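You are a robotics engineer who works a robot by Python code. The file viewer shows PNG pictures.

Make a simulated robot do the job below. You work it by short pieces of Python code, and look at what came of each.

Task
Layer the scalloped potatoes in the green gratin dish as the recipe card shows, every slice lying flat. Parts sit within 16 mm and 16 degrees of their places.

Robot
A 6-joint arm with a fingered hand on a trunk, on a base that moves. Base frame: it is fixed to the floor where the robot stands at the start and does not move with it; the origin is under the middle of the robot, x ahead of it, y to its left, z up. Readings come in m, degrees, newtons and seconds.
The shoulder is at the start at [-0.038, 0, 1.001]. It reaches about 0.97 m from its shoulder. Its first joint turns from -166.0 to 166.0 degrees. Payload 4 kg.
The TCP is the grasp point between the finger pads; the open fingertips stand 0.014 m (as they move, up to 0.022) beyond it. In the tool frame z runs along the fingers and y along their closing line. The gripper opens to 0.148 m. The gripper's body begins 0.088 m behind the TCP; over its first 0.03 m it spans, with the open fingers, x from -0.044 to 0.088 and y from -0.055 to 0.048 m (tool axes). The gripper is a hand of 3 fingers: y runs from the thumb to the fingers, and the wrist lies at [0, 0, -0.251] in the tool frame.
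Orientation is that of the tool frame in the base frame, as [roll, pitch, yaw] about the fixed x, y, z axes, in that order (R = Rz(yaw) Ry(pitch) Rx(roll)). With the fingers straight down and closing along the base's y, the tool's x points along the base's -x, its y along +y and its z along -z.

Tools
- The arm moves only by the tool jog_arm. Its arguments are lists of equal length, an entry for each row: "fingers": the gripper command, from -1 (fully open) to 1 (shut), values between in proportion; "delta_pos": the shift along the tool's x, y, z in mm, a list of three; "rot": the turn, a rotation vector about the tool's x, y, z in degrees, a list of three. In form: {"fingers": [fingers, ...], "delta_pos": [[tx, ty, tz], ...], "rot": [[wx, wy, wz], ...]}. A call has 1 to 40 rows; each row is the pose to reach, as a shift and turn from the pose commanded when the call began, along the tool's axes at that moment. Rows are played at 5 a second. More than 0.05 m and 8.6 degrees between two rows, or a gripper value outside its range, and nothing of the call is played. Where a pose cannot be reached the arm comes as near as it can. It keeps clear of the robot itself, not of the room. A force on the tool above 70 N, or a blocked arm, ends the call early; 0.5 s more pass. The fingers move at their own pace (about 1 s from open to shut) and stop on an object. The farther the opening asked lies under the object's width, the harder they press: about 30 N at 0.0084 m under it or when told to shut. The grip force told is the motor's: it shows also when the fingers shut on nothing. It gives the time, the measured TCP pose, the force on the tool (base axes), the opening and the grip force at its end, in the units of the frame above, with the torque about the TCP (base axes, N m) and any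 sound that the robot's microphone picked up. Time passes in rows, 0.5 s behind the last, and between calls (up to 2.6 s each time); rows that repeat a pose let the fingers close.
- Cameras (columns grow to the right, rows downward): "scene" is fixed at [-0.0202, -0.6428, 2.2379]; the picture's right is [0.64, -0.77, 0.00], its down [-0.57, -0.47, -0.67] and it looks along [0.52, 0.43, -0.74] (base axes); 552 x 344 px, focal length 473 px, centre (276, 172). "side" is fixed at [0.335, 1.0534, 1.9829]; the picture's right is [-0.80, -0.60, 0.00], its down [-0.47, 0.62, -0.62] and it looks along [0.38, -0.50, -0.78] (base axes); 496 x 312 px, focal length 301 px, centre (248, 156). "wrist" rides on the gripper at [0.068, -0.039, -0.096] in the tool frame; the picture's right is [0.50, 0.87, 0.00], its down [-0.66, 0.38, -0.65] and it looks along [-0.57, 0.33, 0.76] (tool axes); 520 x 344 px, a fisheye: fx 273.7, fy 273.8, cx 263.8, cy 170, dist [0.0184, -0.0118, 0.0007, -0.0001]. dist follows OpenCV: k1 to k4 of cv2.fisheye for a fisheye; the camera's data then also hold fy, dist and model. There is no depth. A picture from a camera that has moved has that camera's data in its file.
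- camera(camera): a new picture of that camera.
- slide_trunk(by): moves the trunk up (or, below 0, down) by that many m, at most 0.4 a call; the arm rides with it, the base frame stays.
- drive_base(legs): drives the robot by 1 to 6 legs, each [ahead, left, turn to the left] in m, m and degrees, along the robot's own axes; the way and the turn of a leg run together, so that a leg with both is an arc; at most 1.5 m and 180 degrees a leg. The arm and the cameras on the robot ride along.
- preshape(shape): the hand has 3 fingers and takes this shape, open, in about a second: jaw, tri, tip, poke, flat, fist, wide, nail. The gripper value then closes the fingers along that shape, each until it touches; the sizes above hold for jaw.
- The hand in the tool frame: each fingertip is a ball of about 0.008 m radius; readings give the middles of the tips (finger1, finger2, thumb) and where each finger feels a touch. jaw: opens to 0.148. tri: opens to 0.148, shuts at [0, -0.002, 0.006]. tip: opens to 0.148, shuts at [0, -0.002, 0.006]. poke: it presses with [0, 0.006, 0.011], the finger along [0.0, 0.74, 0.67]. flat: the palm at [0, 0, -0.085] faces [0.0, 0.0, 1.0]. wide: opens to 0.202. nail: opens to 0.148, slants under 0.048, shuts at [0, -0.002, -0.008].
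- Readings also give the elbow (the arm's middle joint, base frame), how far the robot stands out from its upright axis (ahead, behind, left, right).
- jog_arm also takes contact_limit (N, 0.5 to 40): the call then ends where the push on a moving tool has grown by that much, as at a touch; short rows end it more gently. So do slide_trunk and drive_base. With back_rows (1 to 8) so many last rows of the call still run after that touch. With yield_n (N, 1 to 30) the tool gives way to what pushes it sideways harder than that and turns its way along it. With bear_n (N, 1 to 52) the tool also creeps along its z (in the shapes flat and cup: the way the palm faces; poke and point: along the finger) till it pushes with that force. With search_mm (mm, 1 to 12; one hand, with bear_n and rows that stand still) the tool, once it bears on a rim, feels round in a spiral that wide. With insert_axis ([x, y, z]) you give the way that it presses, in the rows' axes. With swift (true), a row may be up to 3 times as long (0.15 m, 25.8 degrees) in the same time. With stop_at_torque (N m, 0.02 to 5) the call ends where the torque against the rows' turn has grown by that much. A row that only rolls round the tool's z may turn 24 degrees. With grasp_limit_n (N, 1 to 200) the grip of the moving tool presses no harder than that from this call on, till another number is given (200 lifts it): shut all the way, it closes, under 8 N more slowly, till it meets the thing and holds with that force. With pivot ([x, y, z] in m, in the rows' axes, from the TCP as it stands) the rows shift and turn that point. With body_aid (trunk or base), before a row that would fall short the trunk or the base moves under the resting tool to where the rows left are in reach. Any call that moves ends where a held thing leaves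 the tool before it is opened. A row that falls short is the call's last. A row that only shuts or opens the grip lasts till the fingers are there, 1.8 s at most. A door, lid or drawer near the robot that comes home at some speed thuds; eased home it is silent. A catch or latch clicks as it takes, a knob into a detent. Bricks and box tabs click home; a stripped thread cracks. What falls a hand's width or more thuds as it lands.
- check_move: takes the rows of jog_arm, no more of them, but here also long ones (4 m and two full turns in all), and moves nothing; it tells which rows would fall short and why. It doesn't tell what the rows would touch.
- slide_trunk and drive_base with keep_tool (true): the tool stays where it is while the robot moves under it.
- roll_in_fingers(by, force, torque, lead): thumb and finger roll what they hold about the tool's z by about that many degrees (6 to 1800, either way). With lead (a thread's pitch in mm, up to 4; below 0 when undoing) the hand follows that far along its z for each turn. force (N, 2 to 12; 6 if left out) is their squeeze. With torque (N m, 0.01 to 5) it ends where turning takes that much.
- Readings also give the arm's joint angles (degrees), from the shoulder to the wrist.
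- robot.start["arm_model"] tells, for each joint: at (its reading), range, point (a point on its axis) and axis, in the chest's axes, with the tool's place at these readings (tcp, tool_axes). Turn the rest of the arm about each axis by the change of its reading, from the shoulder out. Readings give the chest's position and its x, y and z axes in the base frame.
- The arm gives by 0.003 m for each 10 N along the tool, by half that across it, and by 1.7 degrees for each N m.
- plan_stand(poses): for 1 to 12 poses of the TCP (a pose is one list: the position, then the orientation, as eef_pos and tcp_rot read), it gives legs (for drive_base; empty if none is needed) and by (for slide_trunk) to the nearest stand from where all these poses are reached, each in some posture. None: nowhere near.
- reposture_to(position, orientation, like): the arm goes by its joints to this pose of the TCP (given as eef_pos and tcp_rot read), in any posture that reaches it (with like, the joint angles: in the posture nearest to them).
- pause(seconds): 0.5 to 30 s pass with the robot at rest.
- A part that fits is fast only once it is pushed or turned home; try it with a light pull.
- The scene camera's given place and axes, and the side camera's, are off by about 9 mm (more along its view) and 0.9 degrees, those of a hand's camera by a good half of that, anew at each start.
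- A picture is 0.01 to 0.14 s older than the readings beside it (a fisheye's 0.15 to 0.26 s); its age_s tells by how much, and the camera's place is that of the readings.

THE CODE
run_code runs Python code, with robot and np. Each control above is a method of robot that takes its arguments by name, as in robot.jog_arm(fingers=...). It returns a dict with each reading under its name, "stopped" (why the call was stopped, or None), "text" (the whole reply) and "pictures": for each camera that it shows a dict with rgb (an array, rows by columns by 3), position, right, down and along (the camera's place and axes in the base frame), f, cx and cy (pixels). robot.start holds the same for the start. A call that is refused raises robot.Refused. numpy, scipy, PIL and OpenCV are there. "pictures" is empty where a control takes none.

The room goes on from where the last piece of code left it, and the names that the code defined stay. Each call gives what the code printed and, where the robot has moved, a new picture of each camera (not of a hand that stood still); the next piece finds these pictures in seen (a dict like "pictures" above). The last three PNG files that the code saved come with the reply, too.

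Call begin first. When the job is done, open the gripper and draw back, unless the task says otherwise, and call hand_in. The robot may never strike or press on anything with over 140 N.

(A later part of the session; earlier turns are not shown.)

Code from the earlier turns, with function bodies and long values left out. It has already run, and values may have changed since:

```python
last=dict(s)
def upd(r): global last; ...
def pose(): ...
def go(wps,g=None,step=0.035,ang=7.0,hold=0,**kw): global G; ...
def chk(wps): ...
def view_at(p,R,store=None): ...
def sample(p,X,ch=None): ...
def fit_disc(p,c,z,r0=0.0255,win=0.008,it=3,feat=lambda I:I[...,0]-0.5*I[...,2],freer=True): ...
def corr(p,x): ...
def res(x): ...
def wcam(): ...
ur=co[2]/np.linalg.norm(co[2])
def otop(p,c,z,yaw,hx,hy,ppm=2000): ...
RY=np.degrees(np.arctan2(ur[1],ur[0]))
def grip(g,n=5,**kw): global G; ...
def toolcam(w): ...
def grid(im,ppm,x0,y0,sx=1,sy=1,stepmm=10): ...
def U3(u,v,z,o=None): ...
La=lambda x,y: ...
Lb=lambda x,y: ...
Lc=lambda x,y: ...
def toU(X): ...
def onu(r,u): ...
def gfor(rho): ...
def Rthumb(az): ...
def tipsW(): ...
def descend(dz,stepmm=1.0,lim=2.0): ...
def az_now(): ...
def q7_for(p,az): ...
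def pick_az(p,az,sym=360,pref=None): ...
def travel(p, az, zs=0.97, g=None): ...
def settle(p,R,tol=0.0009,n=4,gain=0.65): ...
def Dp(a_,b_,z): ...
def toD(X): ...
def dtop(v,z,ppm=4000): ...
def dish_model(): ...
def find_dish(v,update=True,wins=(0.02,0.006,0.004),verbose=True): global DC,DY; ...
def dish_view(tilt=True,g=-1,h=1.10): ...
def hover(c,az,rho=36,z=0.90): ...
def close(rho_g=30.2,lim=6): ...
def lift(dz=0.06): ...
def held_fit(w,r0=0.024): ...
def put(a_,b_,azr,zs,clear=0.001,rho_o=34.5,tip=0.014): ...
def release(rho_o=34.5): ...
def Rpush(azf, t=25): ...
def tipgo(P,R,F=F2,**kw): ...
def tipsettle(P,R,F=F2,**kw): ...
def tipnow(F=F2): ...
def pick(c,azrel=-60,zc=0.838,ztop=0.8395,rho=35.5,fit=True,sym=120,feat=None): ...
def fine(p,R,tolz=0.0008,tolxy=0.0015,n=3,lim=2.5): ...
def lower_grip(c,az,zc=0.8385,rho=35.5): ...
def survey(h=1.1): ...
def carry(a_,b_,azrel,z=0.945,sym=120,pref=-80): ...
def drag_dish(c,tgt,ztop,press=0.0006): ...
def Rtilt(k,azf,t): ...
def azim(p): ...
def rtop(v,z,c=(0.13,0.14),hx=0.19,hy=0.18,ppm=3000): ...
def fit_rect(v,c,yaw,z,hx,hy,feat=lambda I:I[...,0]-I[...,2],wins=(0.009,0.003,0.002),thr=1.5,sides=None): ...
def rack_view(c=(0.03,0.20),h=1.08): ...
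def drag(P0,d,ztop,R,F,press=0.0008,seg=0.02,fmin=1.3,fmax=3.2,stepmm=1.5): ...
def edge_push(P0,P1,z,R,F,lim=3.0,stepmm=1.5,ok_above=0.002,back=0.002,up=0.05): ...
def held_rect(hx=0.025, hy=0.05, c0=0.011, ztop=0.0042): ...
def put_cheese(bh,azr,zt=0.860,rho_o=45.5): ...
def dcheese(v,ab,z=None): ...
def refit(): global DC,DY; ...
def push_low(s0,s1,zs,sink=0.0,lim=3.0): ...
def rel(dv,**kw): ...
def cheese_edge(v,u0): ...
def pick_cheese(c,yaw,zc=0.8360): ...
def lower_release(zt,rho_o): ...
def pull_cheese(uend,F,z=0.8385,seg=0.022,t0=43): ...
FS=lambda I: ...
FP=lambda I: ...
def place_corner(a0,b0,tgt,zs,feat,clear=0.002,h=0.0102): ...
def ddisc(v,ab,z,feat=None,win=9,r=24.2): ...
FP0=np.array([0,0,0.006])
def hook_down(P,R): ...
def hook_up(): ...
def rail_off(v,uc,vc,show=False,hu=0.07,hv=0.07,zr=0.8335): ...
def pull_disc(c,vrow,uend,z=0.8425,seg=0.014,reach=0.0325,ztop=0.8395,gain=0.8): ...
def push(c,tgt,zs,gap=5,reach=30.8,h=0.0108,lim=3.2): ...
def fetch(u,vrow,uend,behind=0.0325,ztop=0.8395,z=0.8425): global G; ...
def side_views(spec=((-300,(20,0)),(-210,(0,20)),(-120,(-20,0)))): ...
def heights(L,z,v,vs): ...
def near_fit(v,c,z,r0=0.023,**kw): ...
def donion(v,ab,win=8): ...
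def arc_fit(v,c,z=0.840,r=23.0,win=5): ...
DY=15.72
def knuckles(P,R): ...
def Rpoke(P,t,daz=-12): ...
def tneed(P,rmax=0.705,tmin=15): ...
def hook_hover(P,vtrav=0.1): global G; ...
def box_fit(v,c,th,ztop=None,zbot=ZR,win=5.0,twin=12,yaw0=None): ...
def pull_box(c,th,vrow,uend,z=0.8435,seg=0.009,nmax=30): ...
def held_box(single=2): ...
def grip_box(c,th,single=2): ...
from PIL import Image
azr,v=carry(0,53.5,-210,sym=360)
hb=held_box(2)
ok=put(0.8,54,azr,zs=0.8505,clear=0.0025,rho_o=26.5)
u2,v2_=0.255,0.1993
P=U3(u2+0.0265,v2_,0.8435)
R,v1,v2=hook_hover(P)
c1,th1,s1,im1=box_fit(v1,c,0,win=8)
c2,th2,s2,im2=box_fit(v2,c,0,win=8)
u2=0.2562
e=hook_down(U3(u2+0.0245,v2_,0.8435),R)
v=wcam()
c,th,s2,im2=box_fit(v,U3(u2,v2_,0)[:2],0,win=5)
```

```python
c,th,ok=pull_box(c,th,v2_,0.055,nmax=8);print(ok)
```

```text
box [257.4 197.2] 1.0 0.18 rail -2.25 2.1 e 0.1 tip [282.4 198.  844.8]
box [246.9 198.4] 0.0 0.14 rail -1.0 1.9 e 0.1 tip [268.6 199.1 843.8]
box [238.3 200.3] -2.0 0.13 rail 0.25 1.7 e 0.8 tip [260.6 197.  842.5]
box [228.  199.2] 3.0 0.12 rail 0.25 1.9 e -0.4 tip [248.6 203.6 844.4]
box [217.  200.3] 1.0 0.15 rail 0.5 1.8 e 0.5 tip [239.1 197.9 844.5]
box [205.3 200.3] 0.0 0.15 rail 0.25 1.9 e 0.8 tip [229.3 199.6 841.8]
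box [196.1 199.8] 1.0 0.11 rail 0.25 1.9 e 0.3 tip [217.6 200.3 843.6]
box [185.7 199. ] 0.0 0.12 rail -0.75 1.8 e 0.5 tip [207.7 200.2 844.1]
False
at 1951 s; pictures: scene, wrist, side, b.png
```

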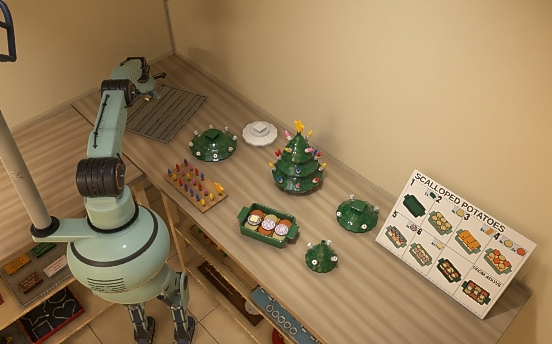

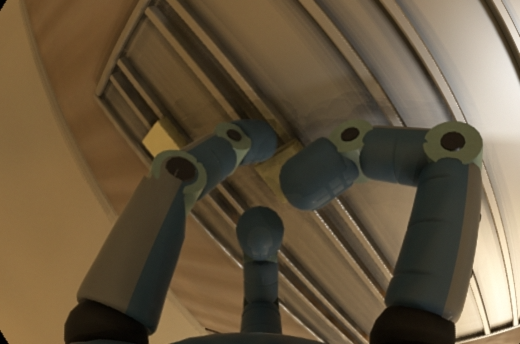

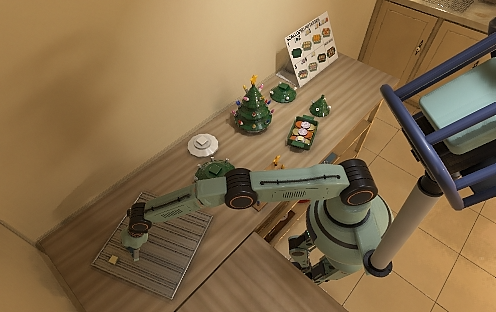

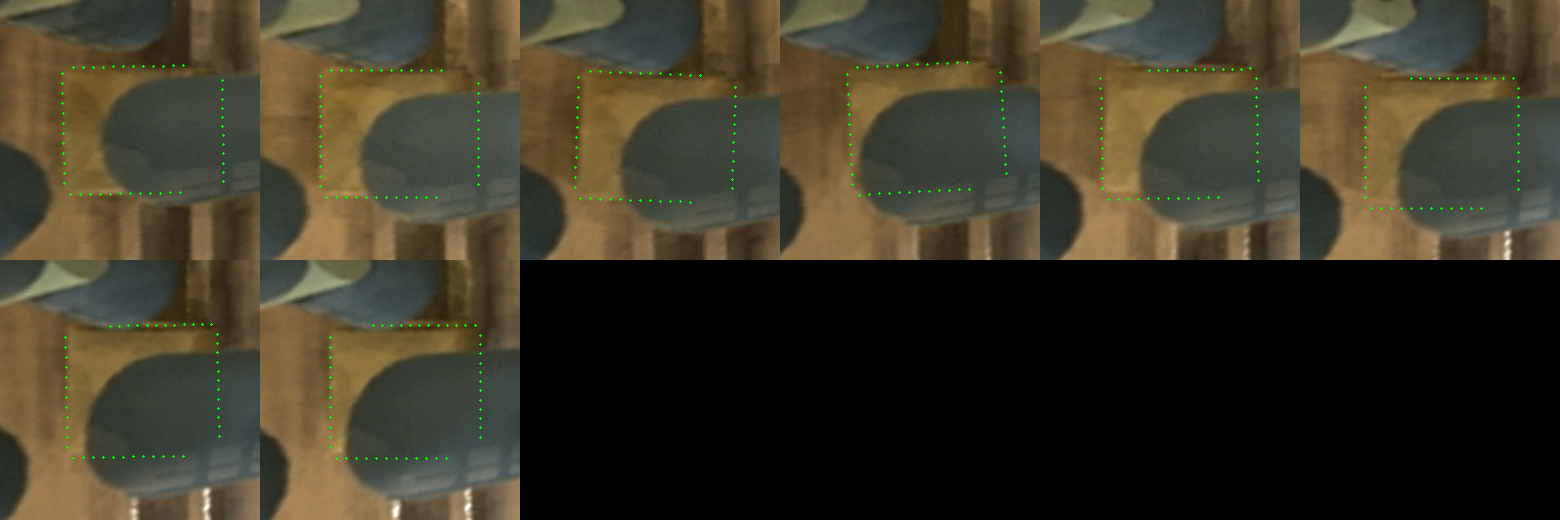

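```python
c,th,ok=pull_box(c,th,v2_,0.055,nmax=18);print(ok)
```

```text
box [175. 199.] 7.0 0.13 rail 0.0 1.9 e -0.3 tip [199.  198.4 842.5]
box [165.  200.4] -3.0 0.14 rail 0.5 1.9 e 0.6 tip [187.8 199.1 844.4]
box [150.3 200. ] 3.0 0.14 rail 0.25 2.0 e 0.5 tip [175.3 201.  844.3]
box [137.3 199.4] 6.0 0.14 rail 0.25 2.0 e -0.2 tip [162.  199.2 842.9]
box [128.  200.4] -4.0 0.13 rail -0.25 2.1 e 1.3 tip [149.6 198.8 843.5]
box [117.5 203.9] -5.0 0.15 rail 2.25 2.0 e 2.3 tip [140.1 200.9 844.2]
box [106.2 202.9] -1.0 0.12 rail 2.25 2.1 e 1.3 tip [128.8 204.7 842. ]
box [ 98.3 201.4] -1.0 0.12 rail 1.25 2.1 e 0.8 tip [119.5 204.9 845.2]
box [ 85.8 201.2] 2.0 0.15 rail 1.75 1.9 e 0.1 tip [109.1 200.1 842.6]
box [ 76.9 200.7] 3.0 0.13 rail 0.75 2.0 e 0.6 tip [ 98.2 201.2 843.5]
box [ 67.1 200.6] 2.0 0.14 rail 1.75 2.1 e -0.5 tip [ 88.7 201.1 842.6]
box [ 54.2 198.2] 7.0 0.12 rail 0.75 2.1 e -1.9 tip [ 80.2 201.5 843.2]
True
at 1990 s; pictures: scene, wrist, side, b.png
```

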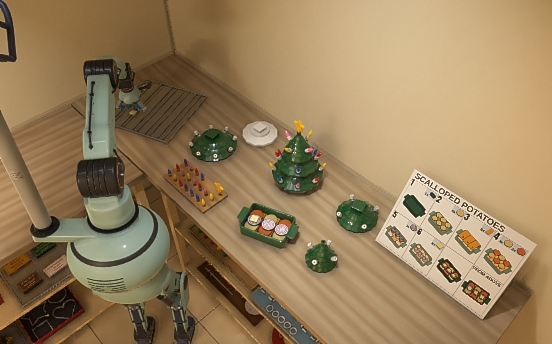

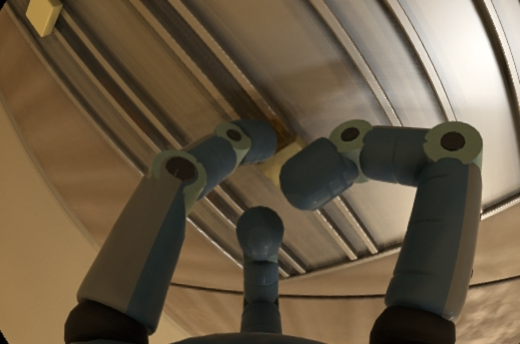

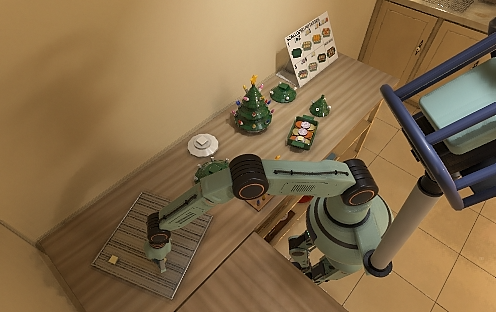

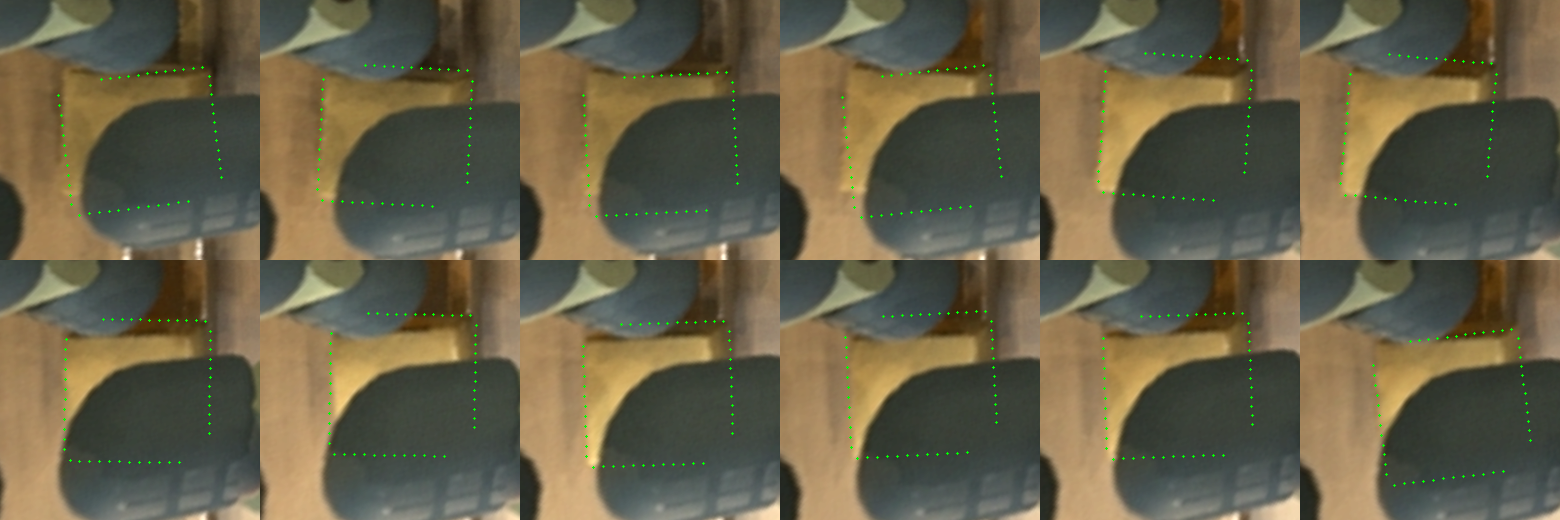

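```python
hook_up(); upd(robot.preshape(shape='tri')); G=-1
az=pick_az(c,RY+2-120,360,pref=-20); v=hover(c-ur*0.003,az,rho=30,z=0.89)
c,th,sc_,im=box_fit(v,c,2)
print(toU(np.r_[c,0]),th,sc_,last['joint angles'])
Image.fromarray(im).resize((640,640)).save('h.png')
Image.fromarray(v['rgb']).resize((1040,688)).save('w.png')
```

```text
[ 58.1 199.1   0. ] 2.0 0.45538485395188766 [-9.8, 61.0, 0.0, 50.7, -1.4, 62.4, -28.3]
at 1999 s; pictures: scene, wrist, side, h.png, w.png
```

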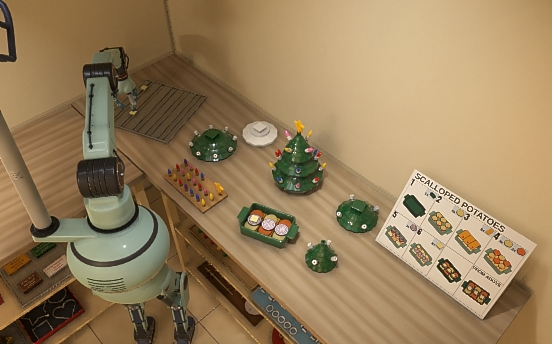

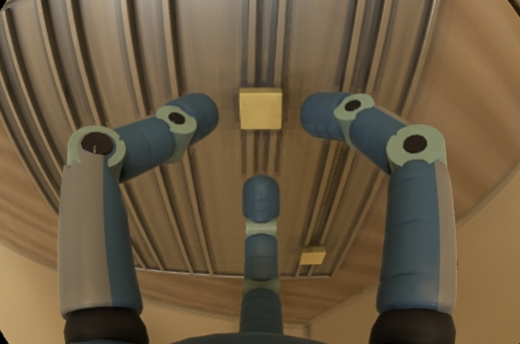

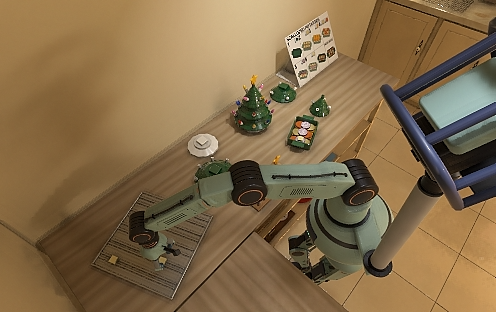

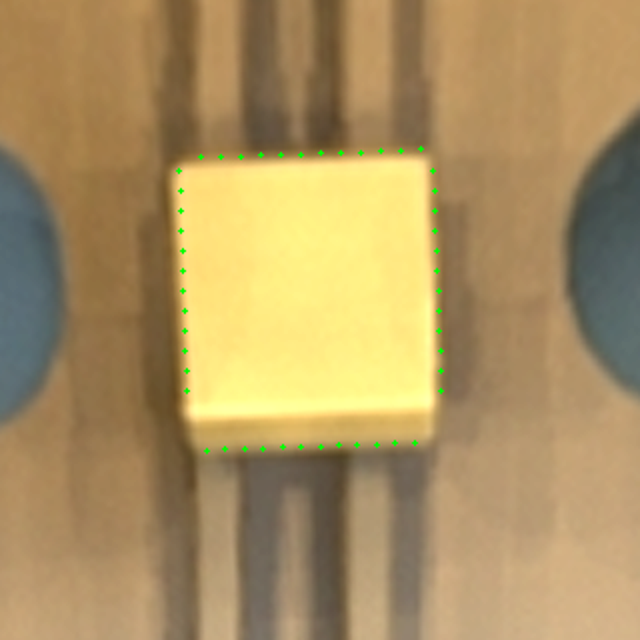

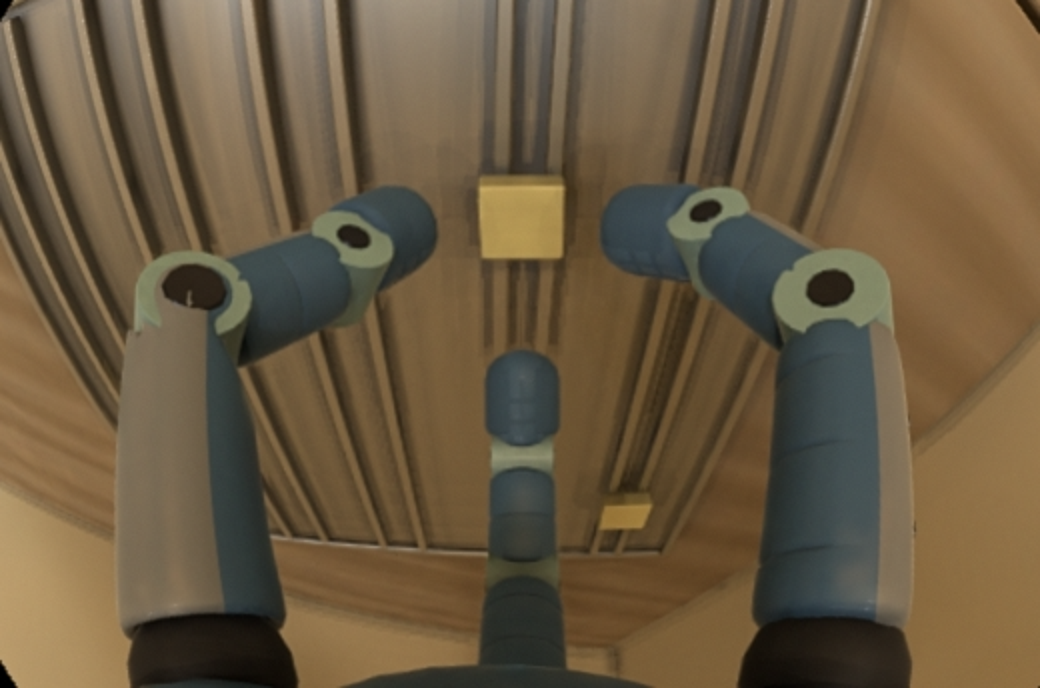

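```python
az=pick_az(c,RY+th-60,360,pref=-40)
u_=np.array([np.cos(np.radians(RY+th)),np.sin(np.radians(RY+th))])
p=np.r_[c+u_*0.003,0.885]
print(chk([(p,Rthumb(az)),(np.r_[p[:2],0.846],Rthumb(az))]))
go([(p,Rthumb(az))],hold=2);upd(robot.pause(seconds=0.5));v=wcam()
cb,thb,sb,imb=box_fit(v,c,th);print(toU(np.r_[cb,0]),thb,sb,last['joint angles'])
Image.fromarray(imb).resize((640,640)).save('h.png')
```

```text
every row is in reach
fingertips at the last pose, as now bent (base frame): [[0.819, 0.921, 0.842], [0.853, 0.959, 0.842], [0.869, 0.91, 0.841]]
[ 57.1 199.7   0. ] 3.0 0.49699569657768966 [-9.3, 64.4, 0.0, 44.4, -1.0, 65.8, -88.9]
at 2002 s; pictures: scene, wrist, side, h.png
```

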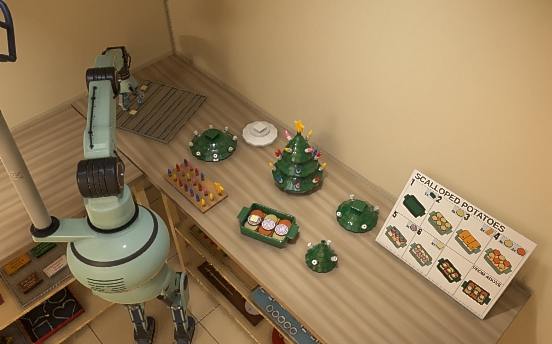

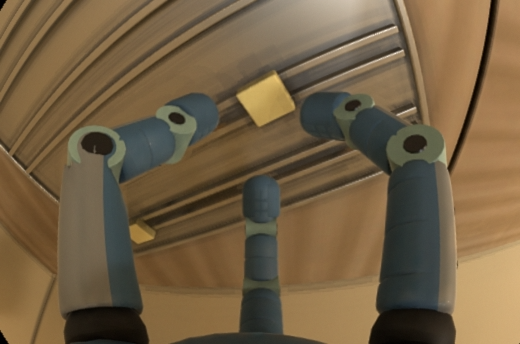

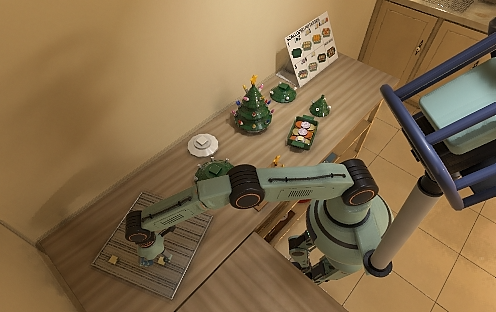

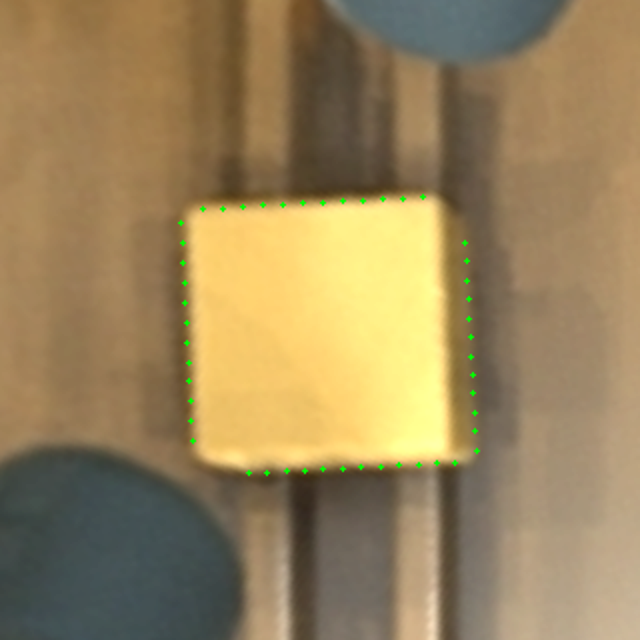

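```python
c=(c+cb)/2;th=2.5
hb=grip_box(c,th,single=1)
Image.fromarray(hb[3]).resize((640,640)).save('h.png')
Image.fromarray(wcam()['rgb']).resize((1040,688)).save('w.png')
```

```text
down [-0.5 -0.5 -0.1] True [1.3 1.9 2.6] [[0.0243, 0.0107, 0.0153], None, None]
Traceback (most recent call last):
  File "code113", line 2, in <module>
    hb=grip_box(c,th,single=1)
  File "code101", line 11, in grip_box
    if pose()[0][2]-0.006>0.8422: raise RuntimeError('too high')
                                  ^^^^^^^^^^^^^^^^^^^^^^^^^^^^^^
RuntimeError: too high
at 2008 s; pictures: scene, wrist, side
```

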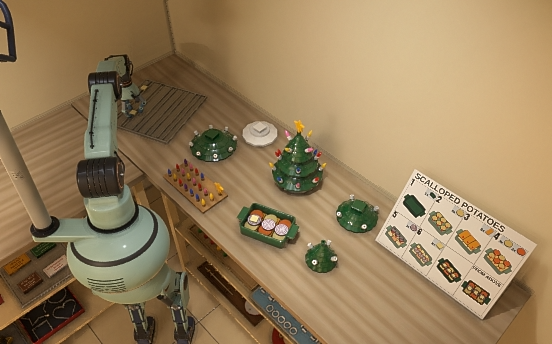

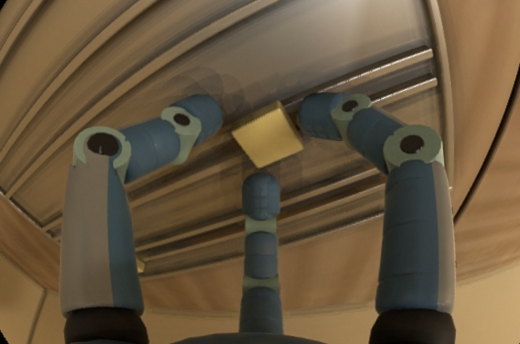

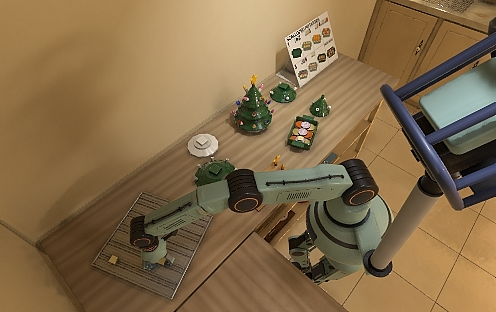

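```python
rel([0,0,0.002],step=0.002,hold=1);upd(robot.pause(seconds=0.5))
p,Q=pose();print(toU(p),last['tcp_rot'],last.get('touch'))
for t in last['fingertips']: print(t,toU(p+Q.apply(t)))
v=wcam();cb,thb,sb,imb=box_fit(v,c,th);print(toU(np.r_[cb,0]),thb,sb,toU(np.r_[c,0]))
print(rail_off(v,0.047,0.215,hv=0.075))
Image.fromarray(imb).resize((640,640)).save('h.png')
Image.fromarray(v['rgb']).resize((1040,688)).save('w.png')
```

```text
[ 60.6 198.7 849.6] [-180.0, 0.1, -130.8] None
[0.0251, 0.015, 0.0059] [ 31.4 197.7 843.7]
[-0.0234, 0.0143, 0.0066] [ 72.5 223.4 843. ]
[0.0001, -0.0279, 0.0059] [ 75.6 175.2 843.7]
[ 58.9 199.4   0. ] 2.5 0.5600377423171808 [ 57.6 199.4   0. ]
(np.float64(0.0), np.float64(1.9043490144107542))
at 2010 s; pictures: scene, wrist, side, h.png, w.png
```

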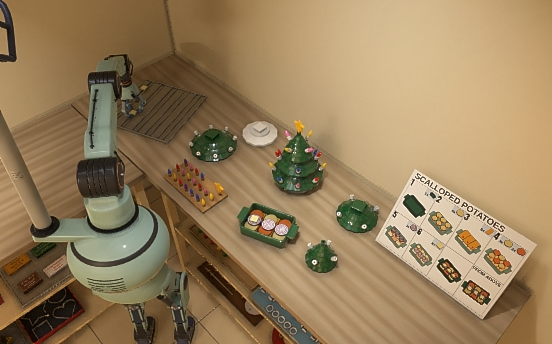

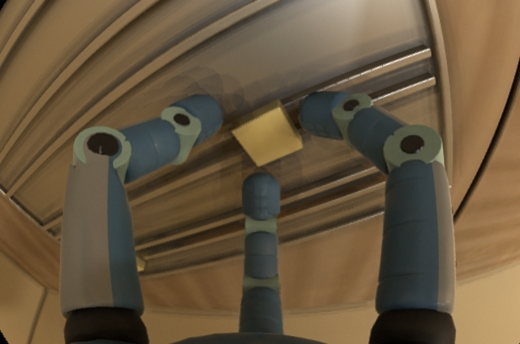

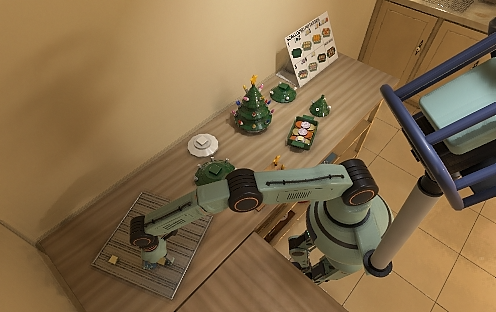

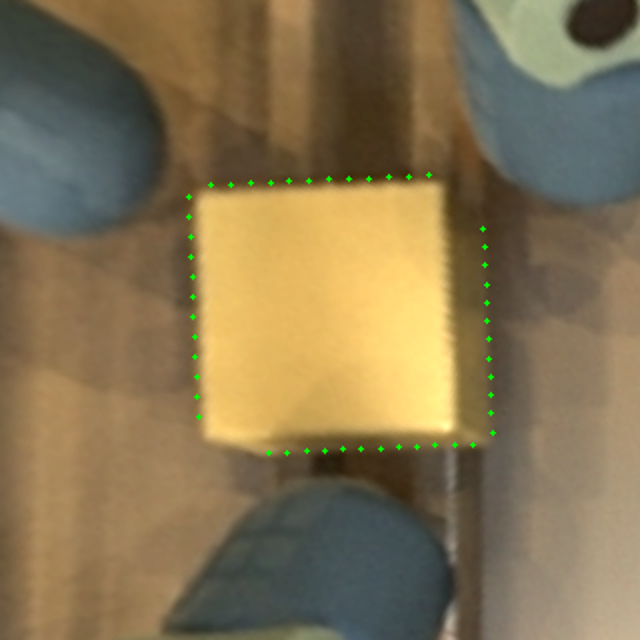

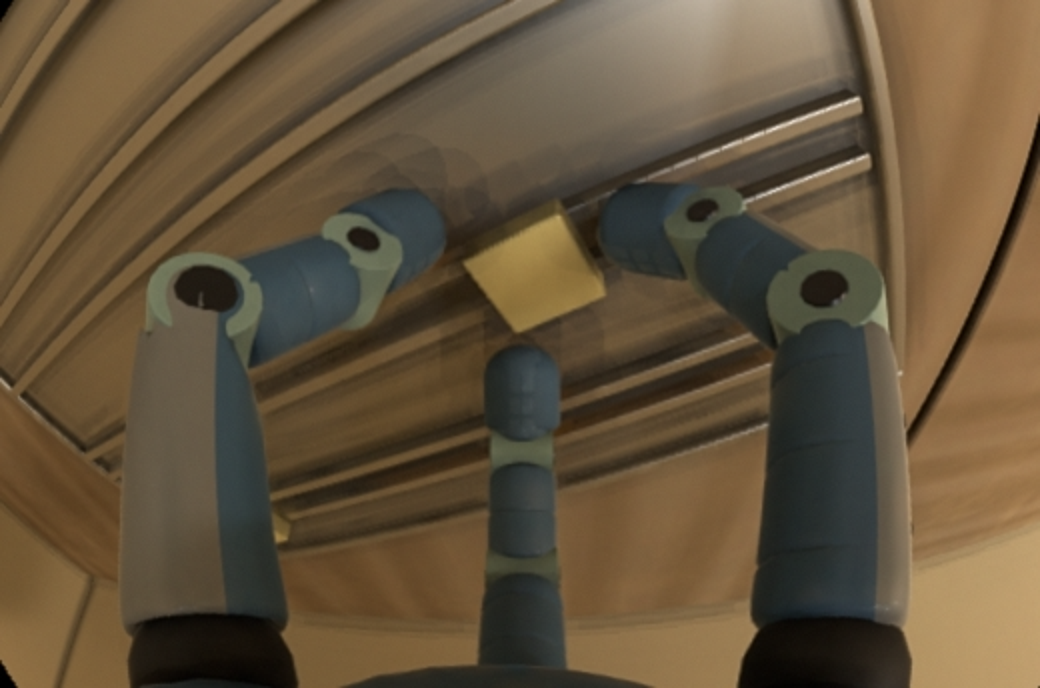

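```python
R=Rthumb(pick_az(c,RY+1.5-60,360))
P=U3(0.0615,0.2003,0.8462)
print(settle(P+[0,0,0.005],R,tol=0.0007))
r=go([(P,R)],step=0.0007,contact_limit=2.5)
p,Q=pose();print(bool(r['stopped']),toU(p),r.get('touch'),r['contact_force'])
for t in last['fingertips']: print(t,toU(p+Q.apply(t)))
```

```text
[ 1.1 -0.4  0.2]
False [ 61.2 200.5 847.3] None [0.5, -0.2, -0.1]
[0.0238, 0.014, 0.0052] [ 33.6 200.1 842.3]
[-0.0234, 0.0143, 0.0066] [ 73.7 224.9 840.6]
[0.0001, -0.0279, 0.0059] [ 75.6 176.6 841.4]
at 2014 s; pictures: scene, wrist, side
```

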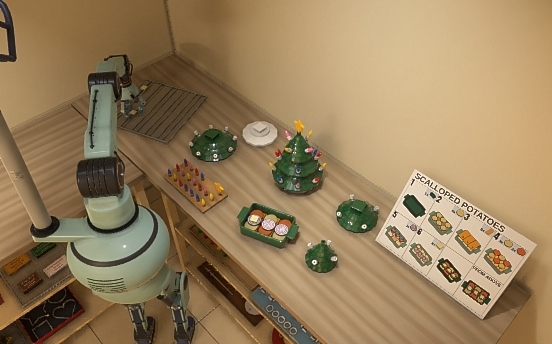

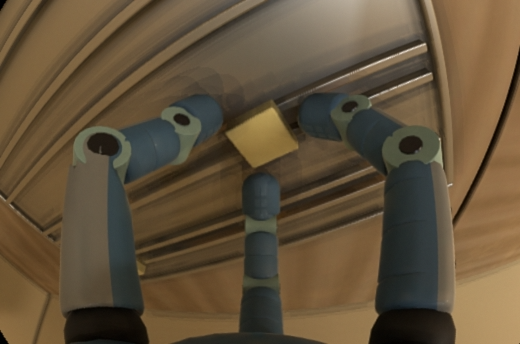

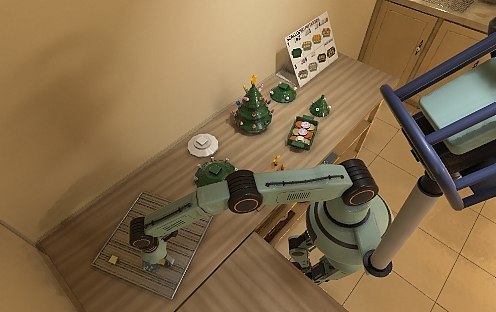

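```python
r=rel([0,0,-0.0009],step=0.0005,contact_limit=2.0,hold=1)
p,Q=pose();print(bool(r['stopped']),toU(p),r.get('touch'),r['contact_force'])
close(rho_g=21.5,lim=4)
print(last['fingertips'])
if last['grip_force']>2:
    r=lift(0.04)
    hb=held_box(1)
    Image.fromarray(hb[3]).resize((640,640)).save('h.png')
Image.fromarray(wcam()['rgb']).resize((1040,688)).save('w.png')
```

```text
False [ 59.1 201.1 845.7] None [-0.1, 0.1, 0.0]
closed 0.0281 3.6 [[0.0132, 0.0081, 0.0067], [-0.0157, 0.0072, 0.0065], [-0.0029, -0.0158, 0.0064]] [-0.04, -0.12, -0.26] [0.8435, 0.9316, 0.8457]
[[0.0187, 0.0108, 0.0063], [-0.0198, 0.0105, 0.0059], [0.0005, -0.021, 0.006]]
lifted None None 0.0285 4.0 [[0.0125, 0.008, 0.0064], [-0.0151, 0.0076, 0.0067], [-0.0019, -0.0154, 0.0059]]
held [4.9 0.3] 5.0 0.33
at 2020 s; pictures: scene, wrist, side, h.png, w.png
```

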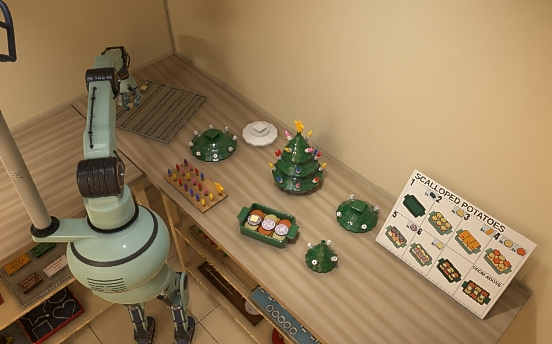

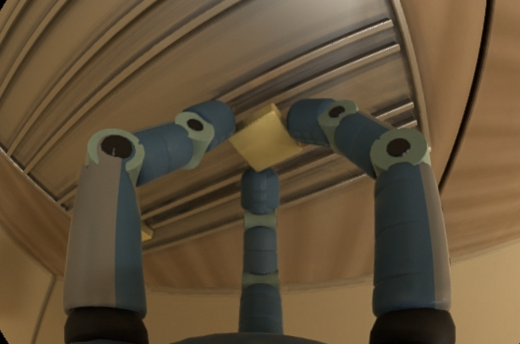

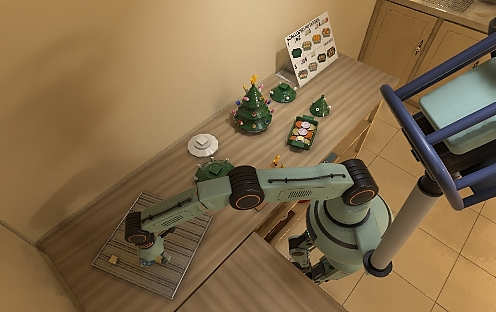

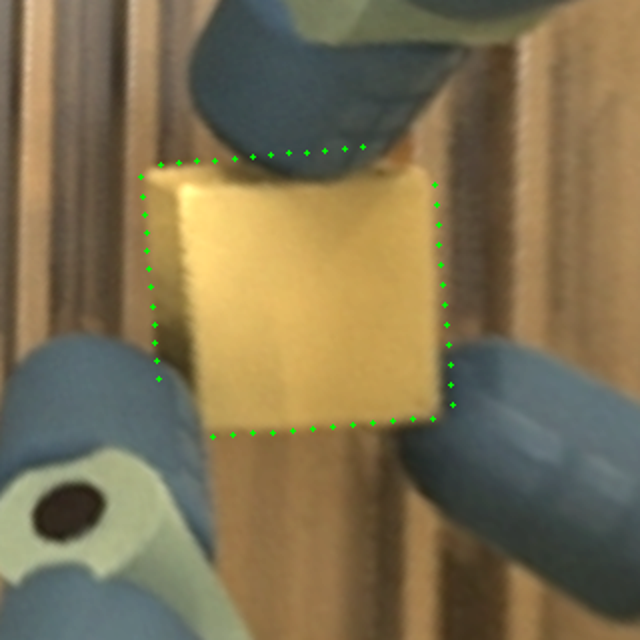

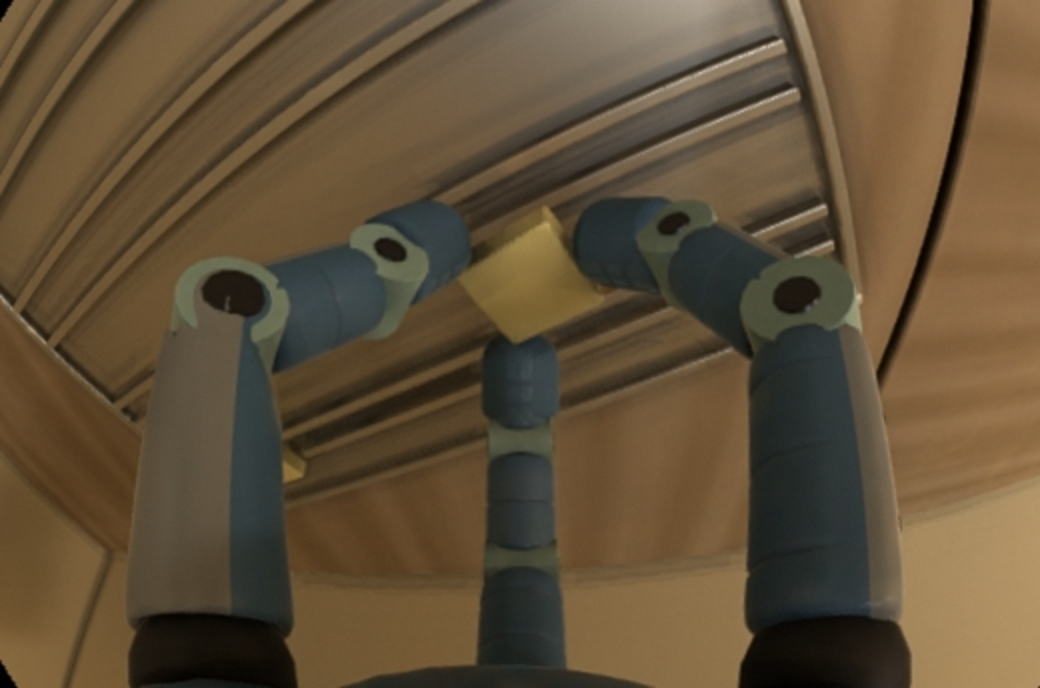

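```python
azr,v=carry(0,-55,-153.5,sym=360)
print(azr,last['joint angles'],toD(pose()[0]))
hb=held_box(1)
Image.fromarray(v['rgb']).resize((1040,688)).save('w.png')
Image.fromarray(hb[3]).resize((640,640)).save('h.png')
im=dtop(v,0.8505)
(im if hasattr(im,'save') else Image.fromarray(im)).save('d.png')
```

```text
dish [0.7493 0.0415] 15.81 shift [-0.1 -1.9] 0.09 n 47 rms 0.41
carry 0.0291 3.9
-153.5 [88.2, 42.7, 0.0, 90.2, 7.9, 47.0, -96.2] [  2.985  -56.9384]
held [1.3 0.6] 2.0 0.32
at 2027 s; pictures: scene, wrist, side, w.png, h.png, d.png
```

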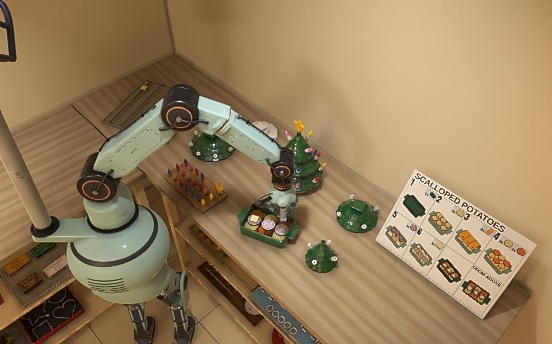

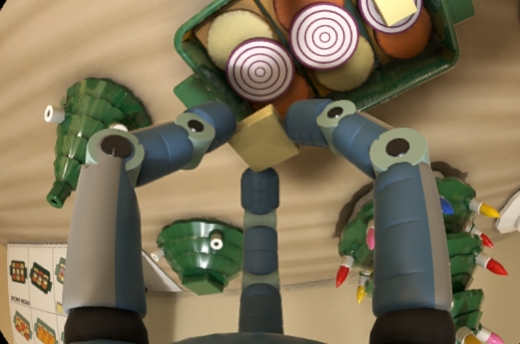

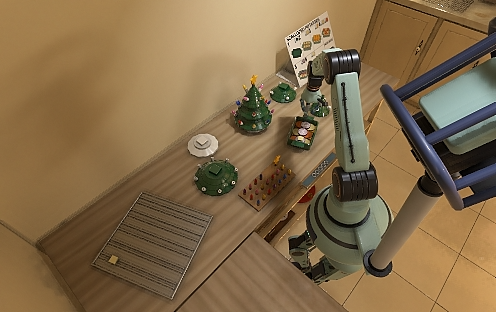

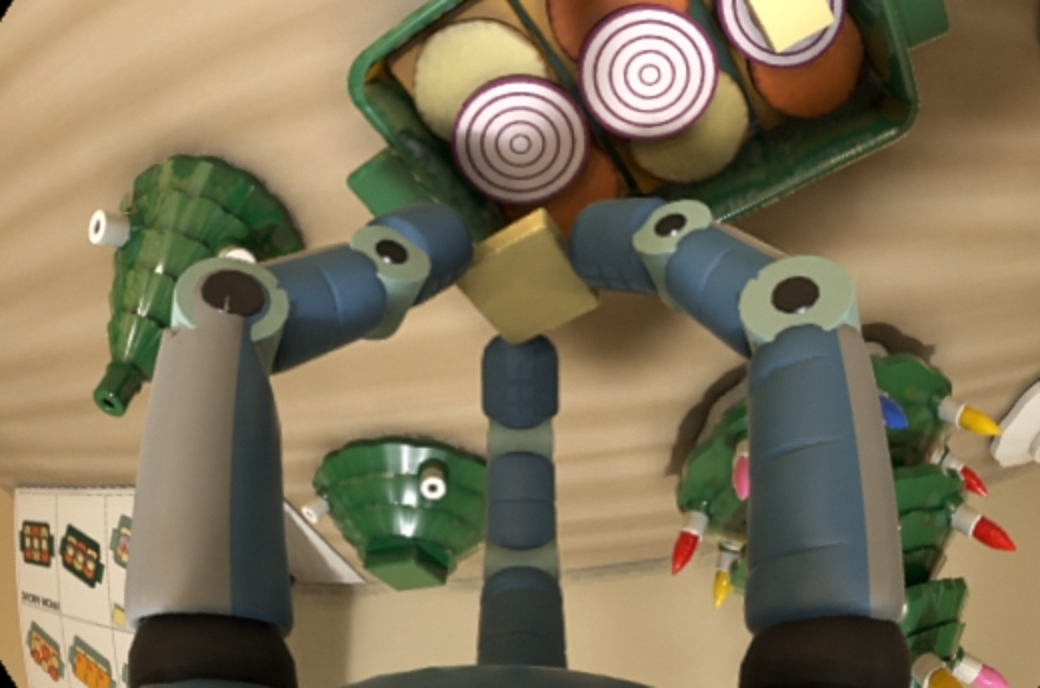

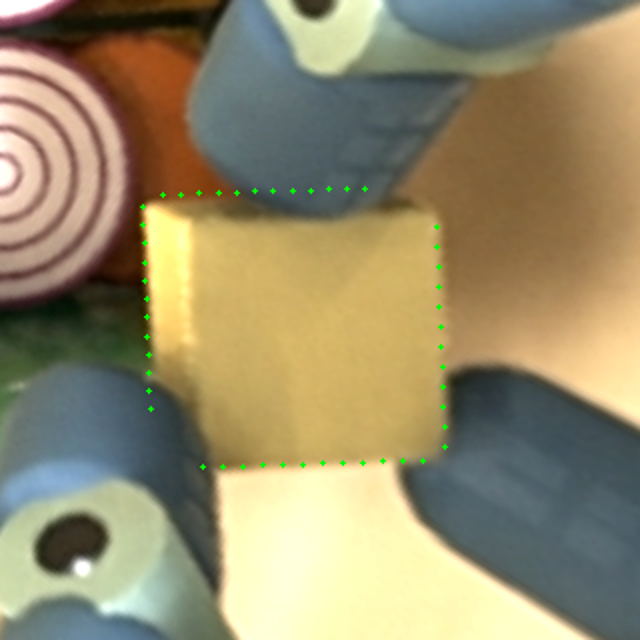

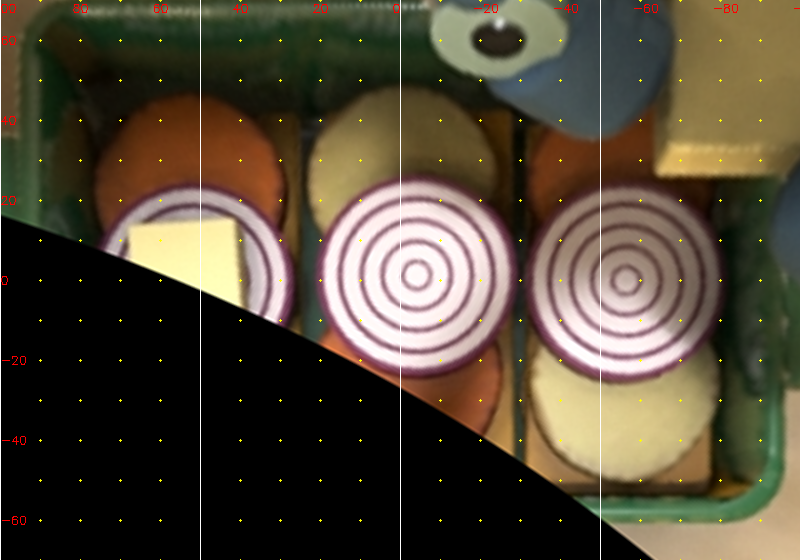

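```python
azr=-151.5
ok=put(0.5,-55,azr,zs=0.8505,clear=0.002,rho_o=26.5)
print(ok)
if ok:
    upd(robot.pause(seconds=0.5));v=wcam()
    c,th,sc_,im=box_fit(v,Dp(0,-54,0)[:2],0,ztop=0.859,zbot=0.8505,yaw0=DY)
    print(toD(c),th,sc_)
    Image.fromarray(v['rgb']).resize((1040,688)).save('w.png')
    Image.fromarray(im).resize((640,640)).save('h.png')
```

```text
put [-0.2  0.4  0.6] True [  0.7 -54.7] 0.0005 [[0.012, 0.0079, 0.0049], [-0.0168, 0.0076, 0.0061], [-0.0037, -0.0157, 0.0057]]
open 0.035 [None, [-0.0425, 0.018, -0.0027], None] [-0.61, 0.9, 1.03]
True
[  0.28 -55.7 ] 3.0 0.7715743891339462
at 2040 s; pictures: scene, wrist, side, w.png, h.png
```

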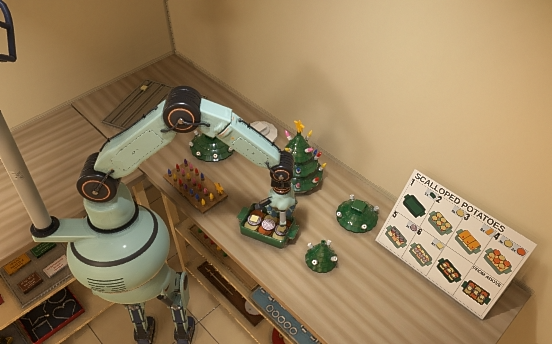

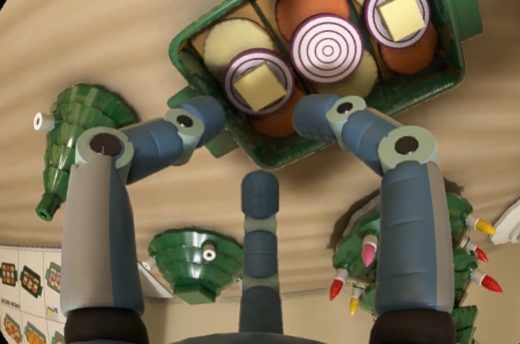

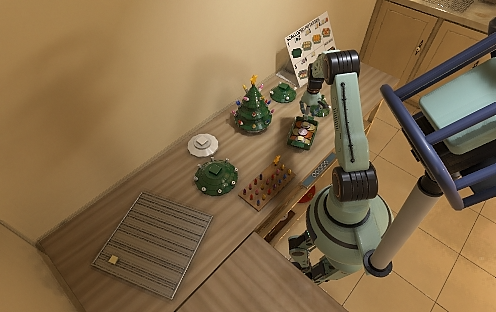

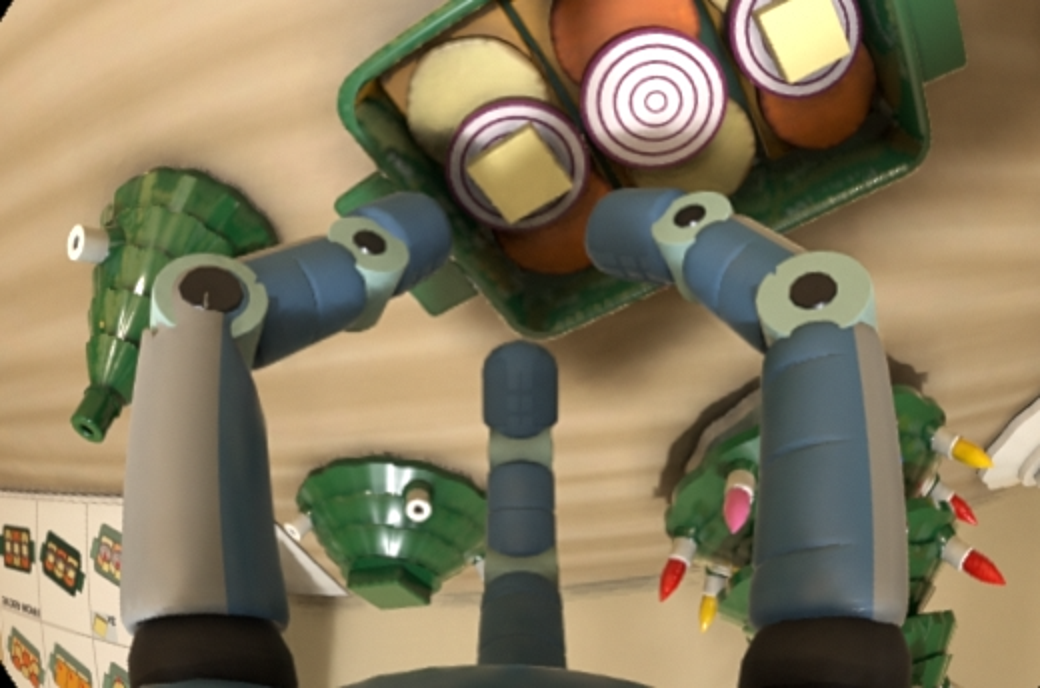

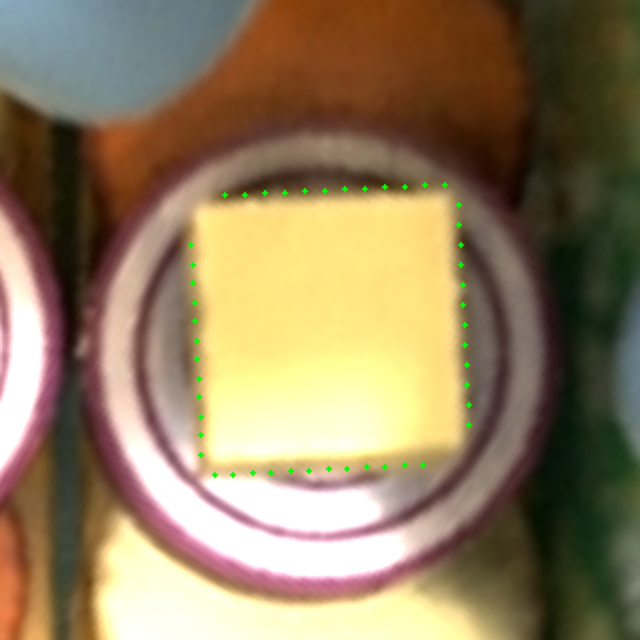

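```python
f=find_dish(v,update=False)
u3,v3_=0.230,0.2578
P=U3(u3+0.0265,v3_,0.8435); R,v1,v2=hook_hover(P)
c=U3(u3,v3_,0)[:2]
c1,th1,s1,im1=box_fit(v1,c,0,win=8);c2,th2,s2,im2=box_fit(v2,c,0,win=8)
print(toU(np.r_[c1,0]),th1,s1,toU(np.r_[c2,0]),th2,s2,toU(tipnow(FP0)))
Image.fromarray(np.hstack([im1,im2])).resize((1280,640)).save('h.png')
Image.fromarray(v2['rgb']).resize((1040,688)).save('w.png')
```

```text
dish [0.7492 0.0422] 15.68 shift [ 0.1 -1.3] -0.04 n 73 rms 0.77
[227.3 249.8   0. ] -7.0 0.11107407340709219 [234.5 260.    0. ] 3.0 0.09014487556946611 [256.6 257.4 858.9]
at 2055 s; pictures: scene, wrist, side, h.png, w.png
```

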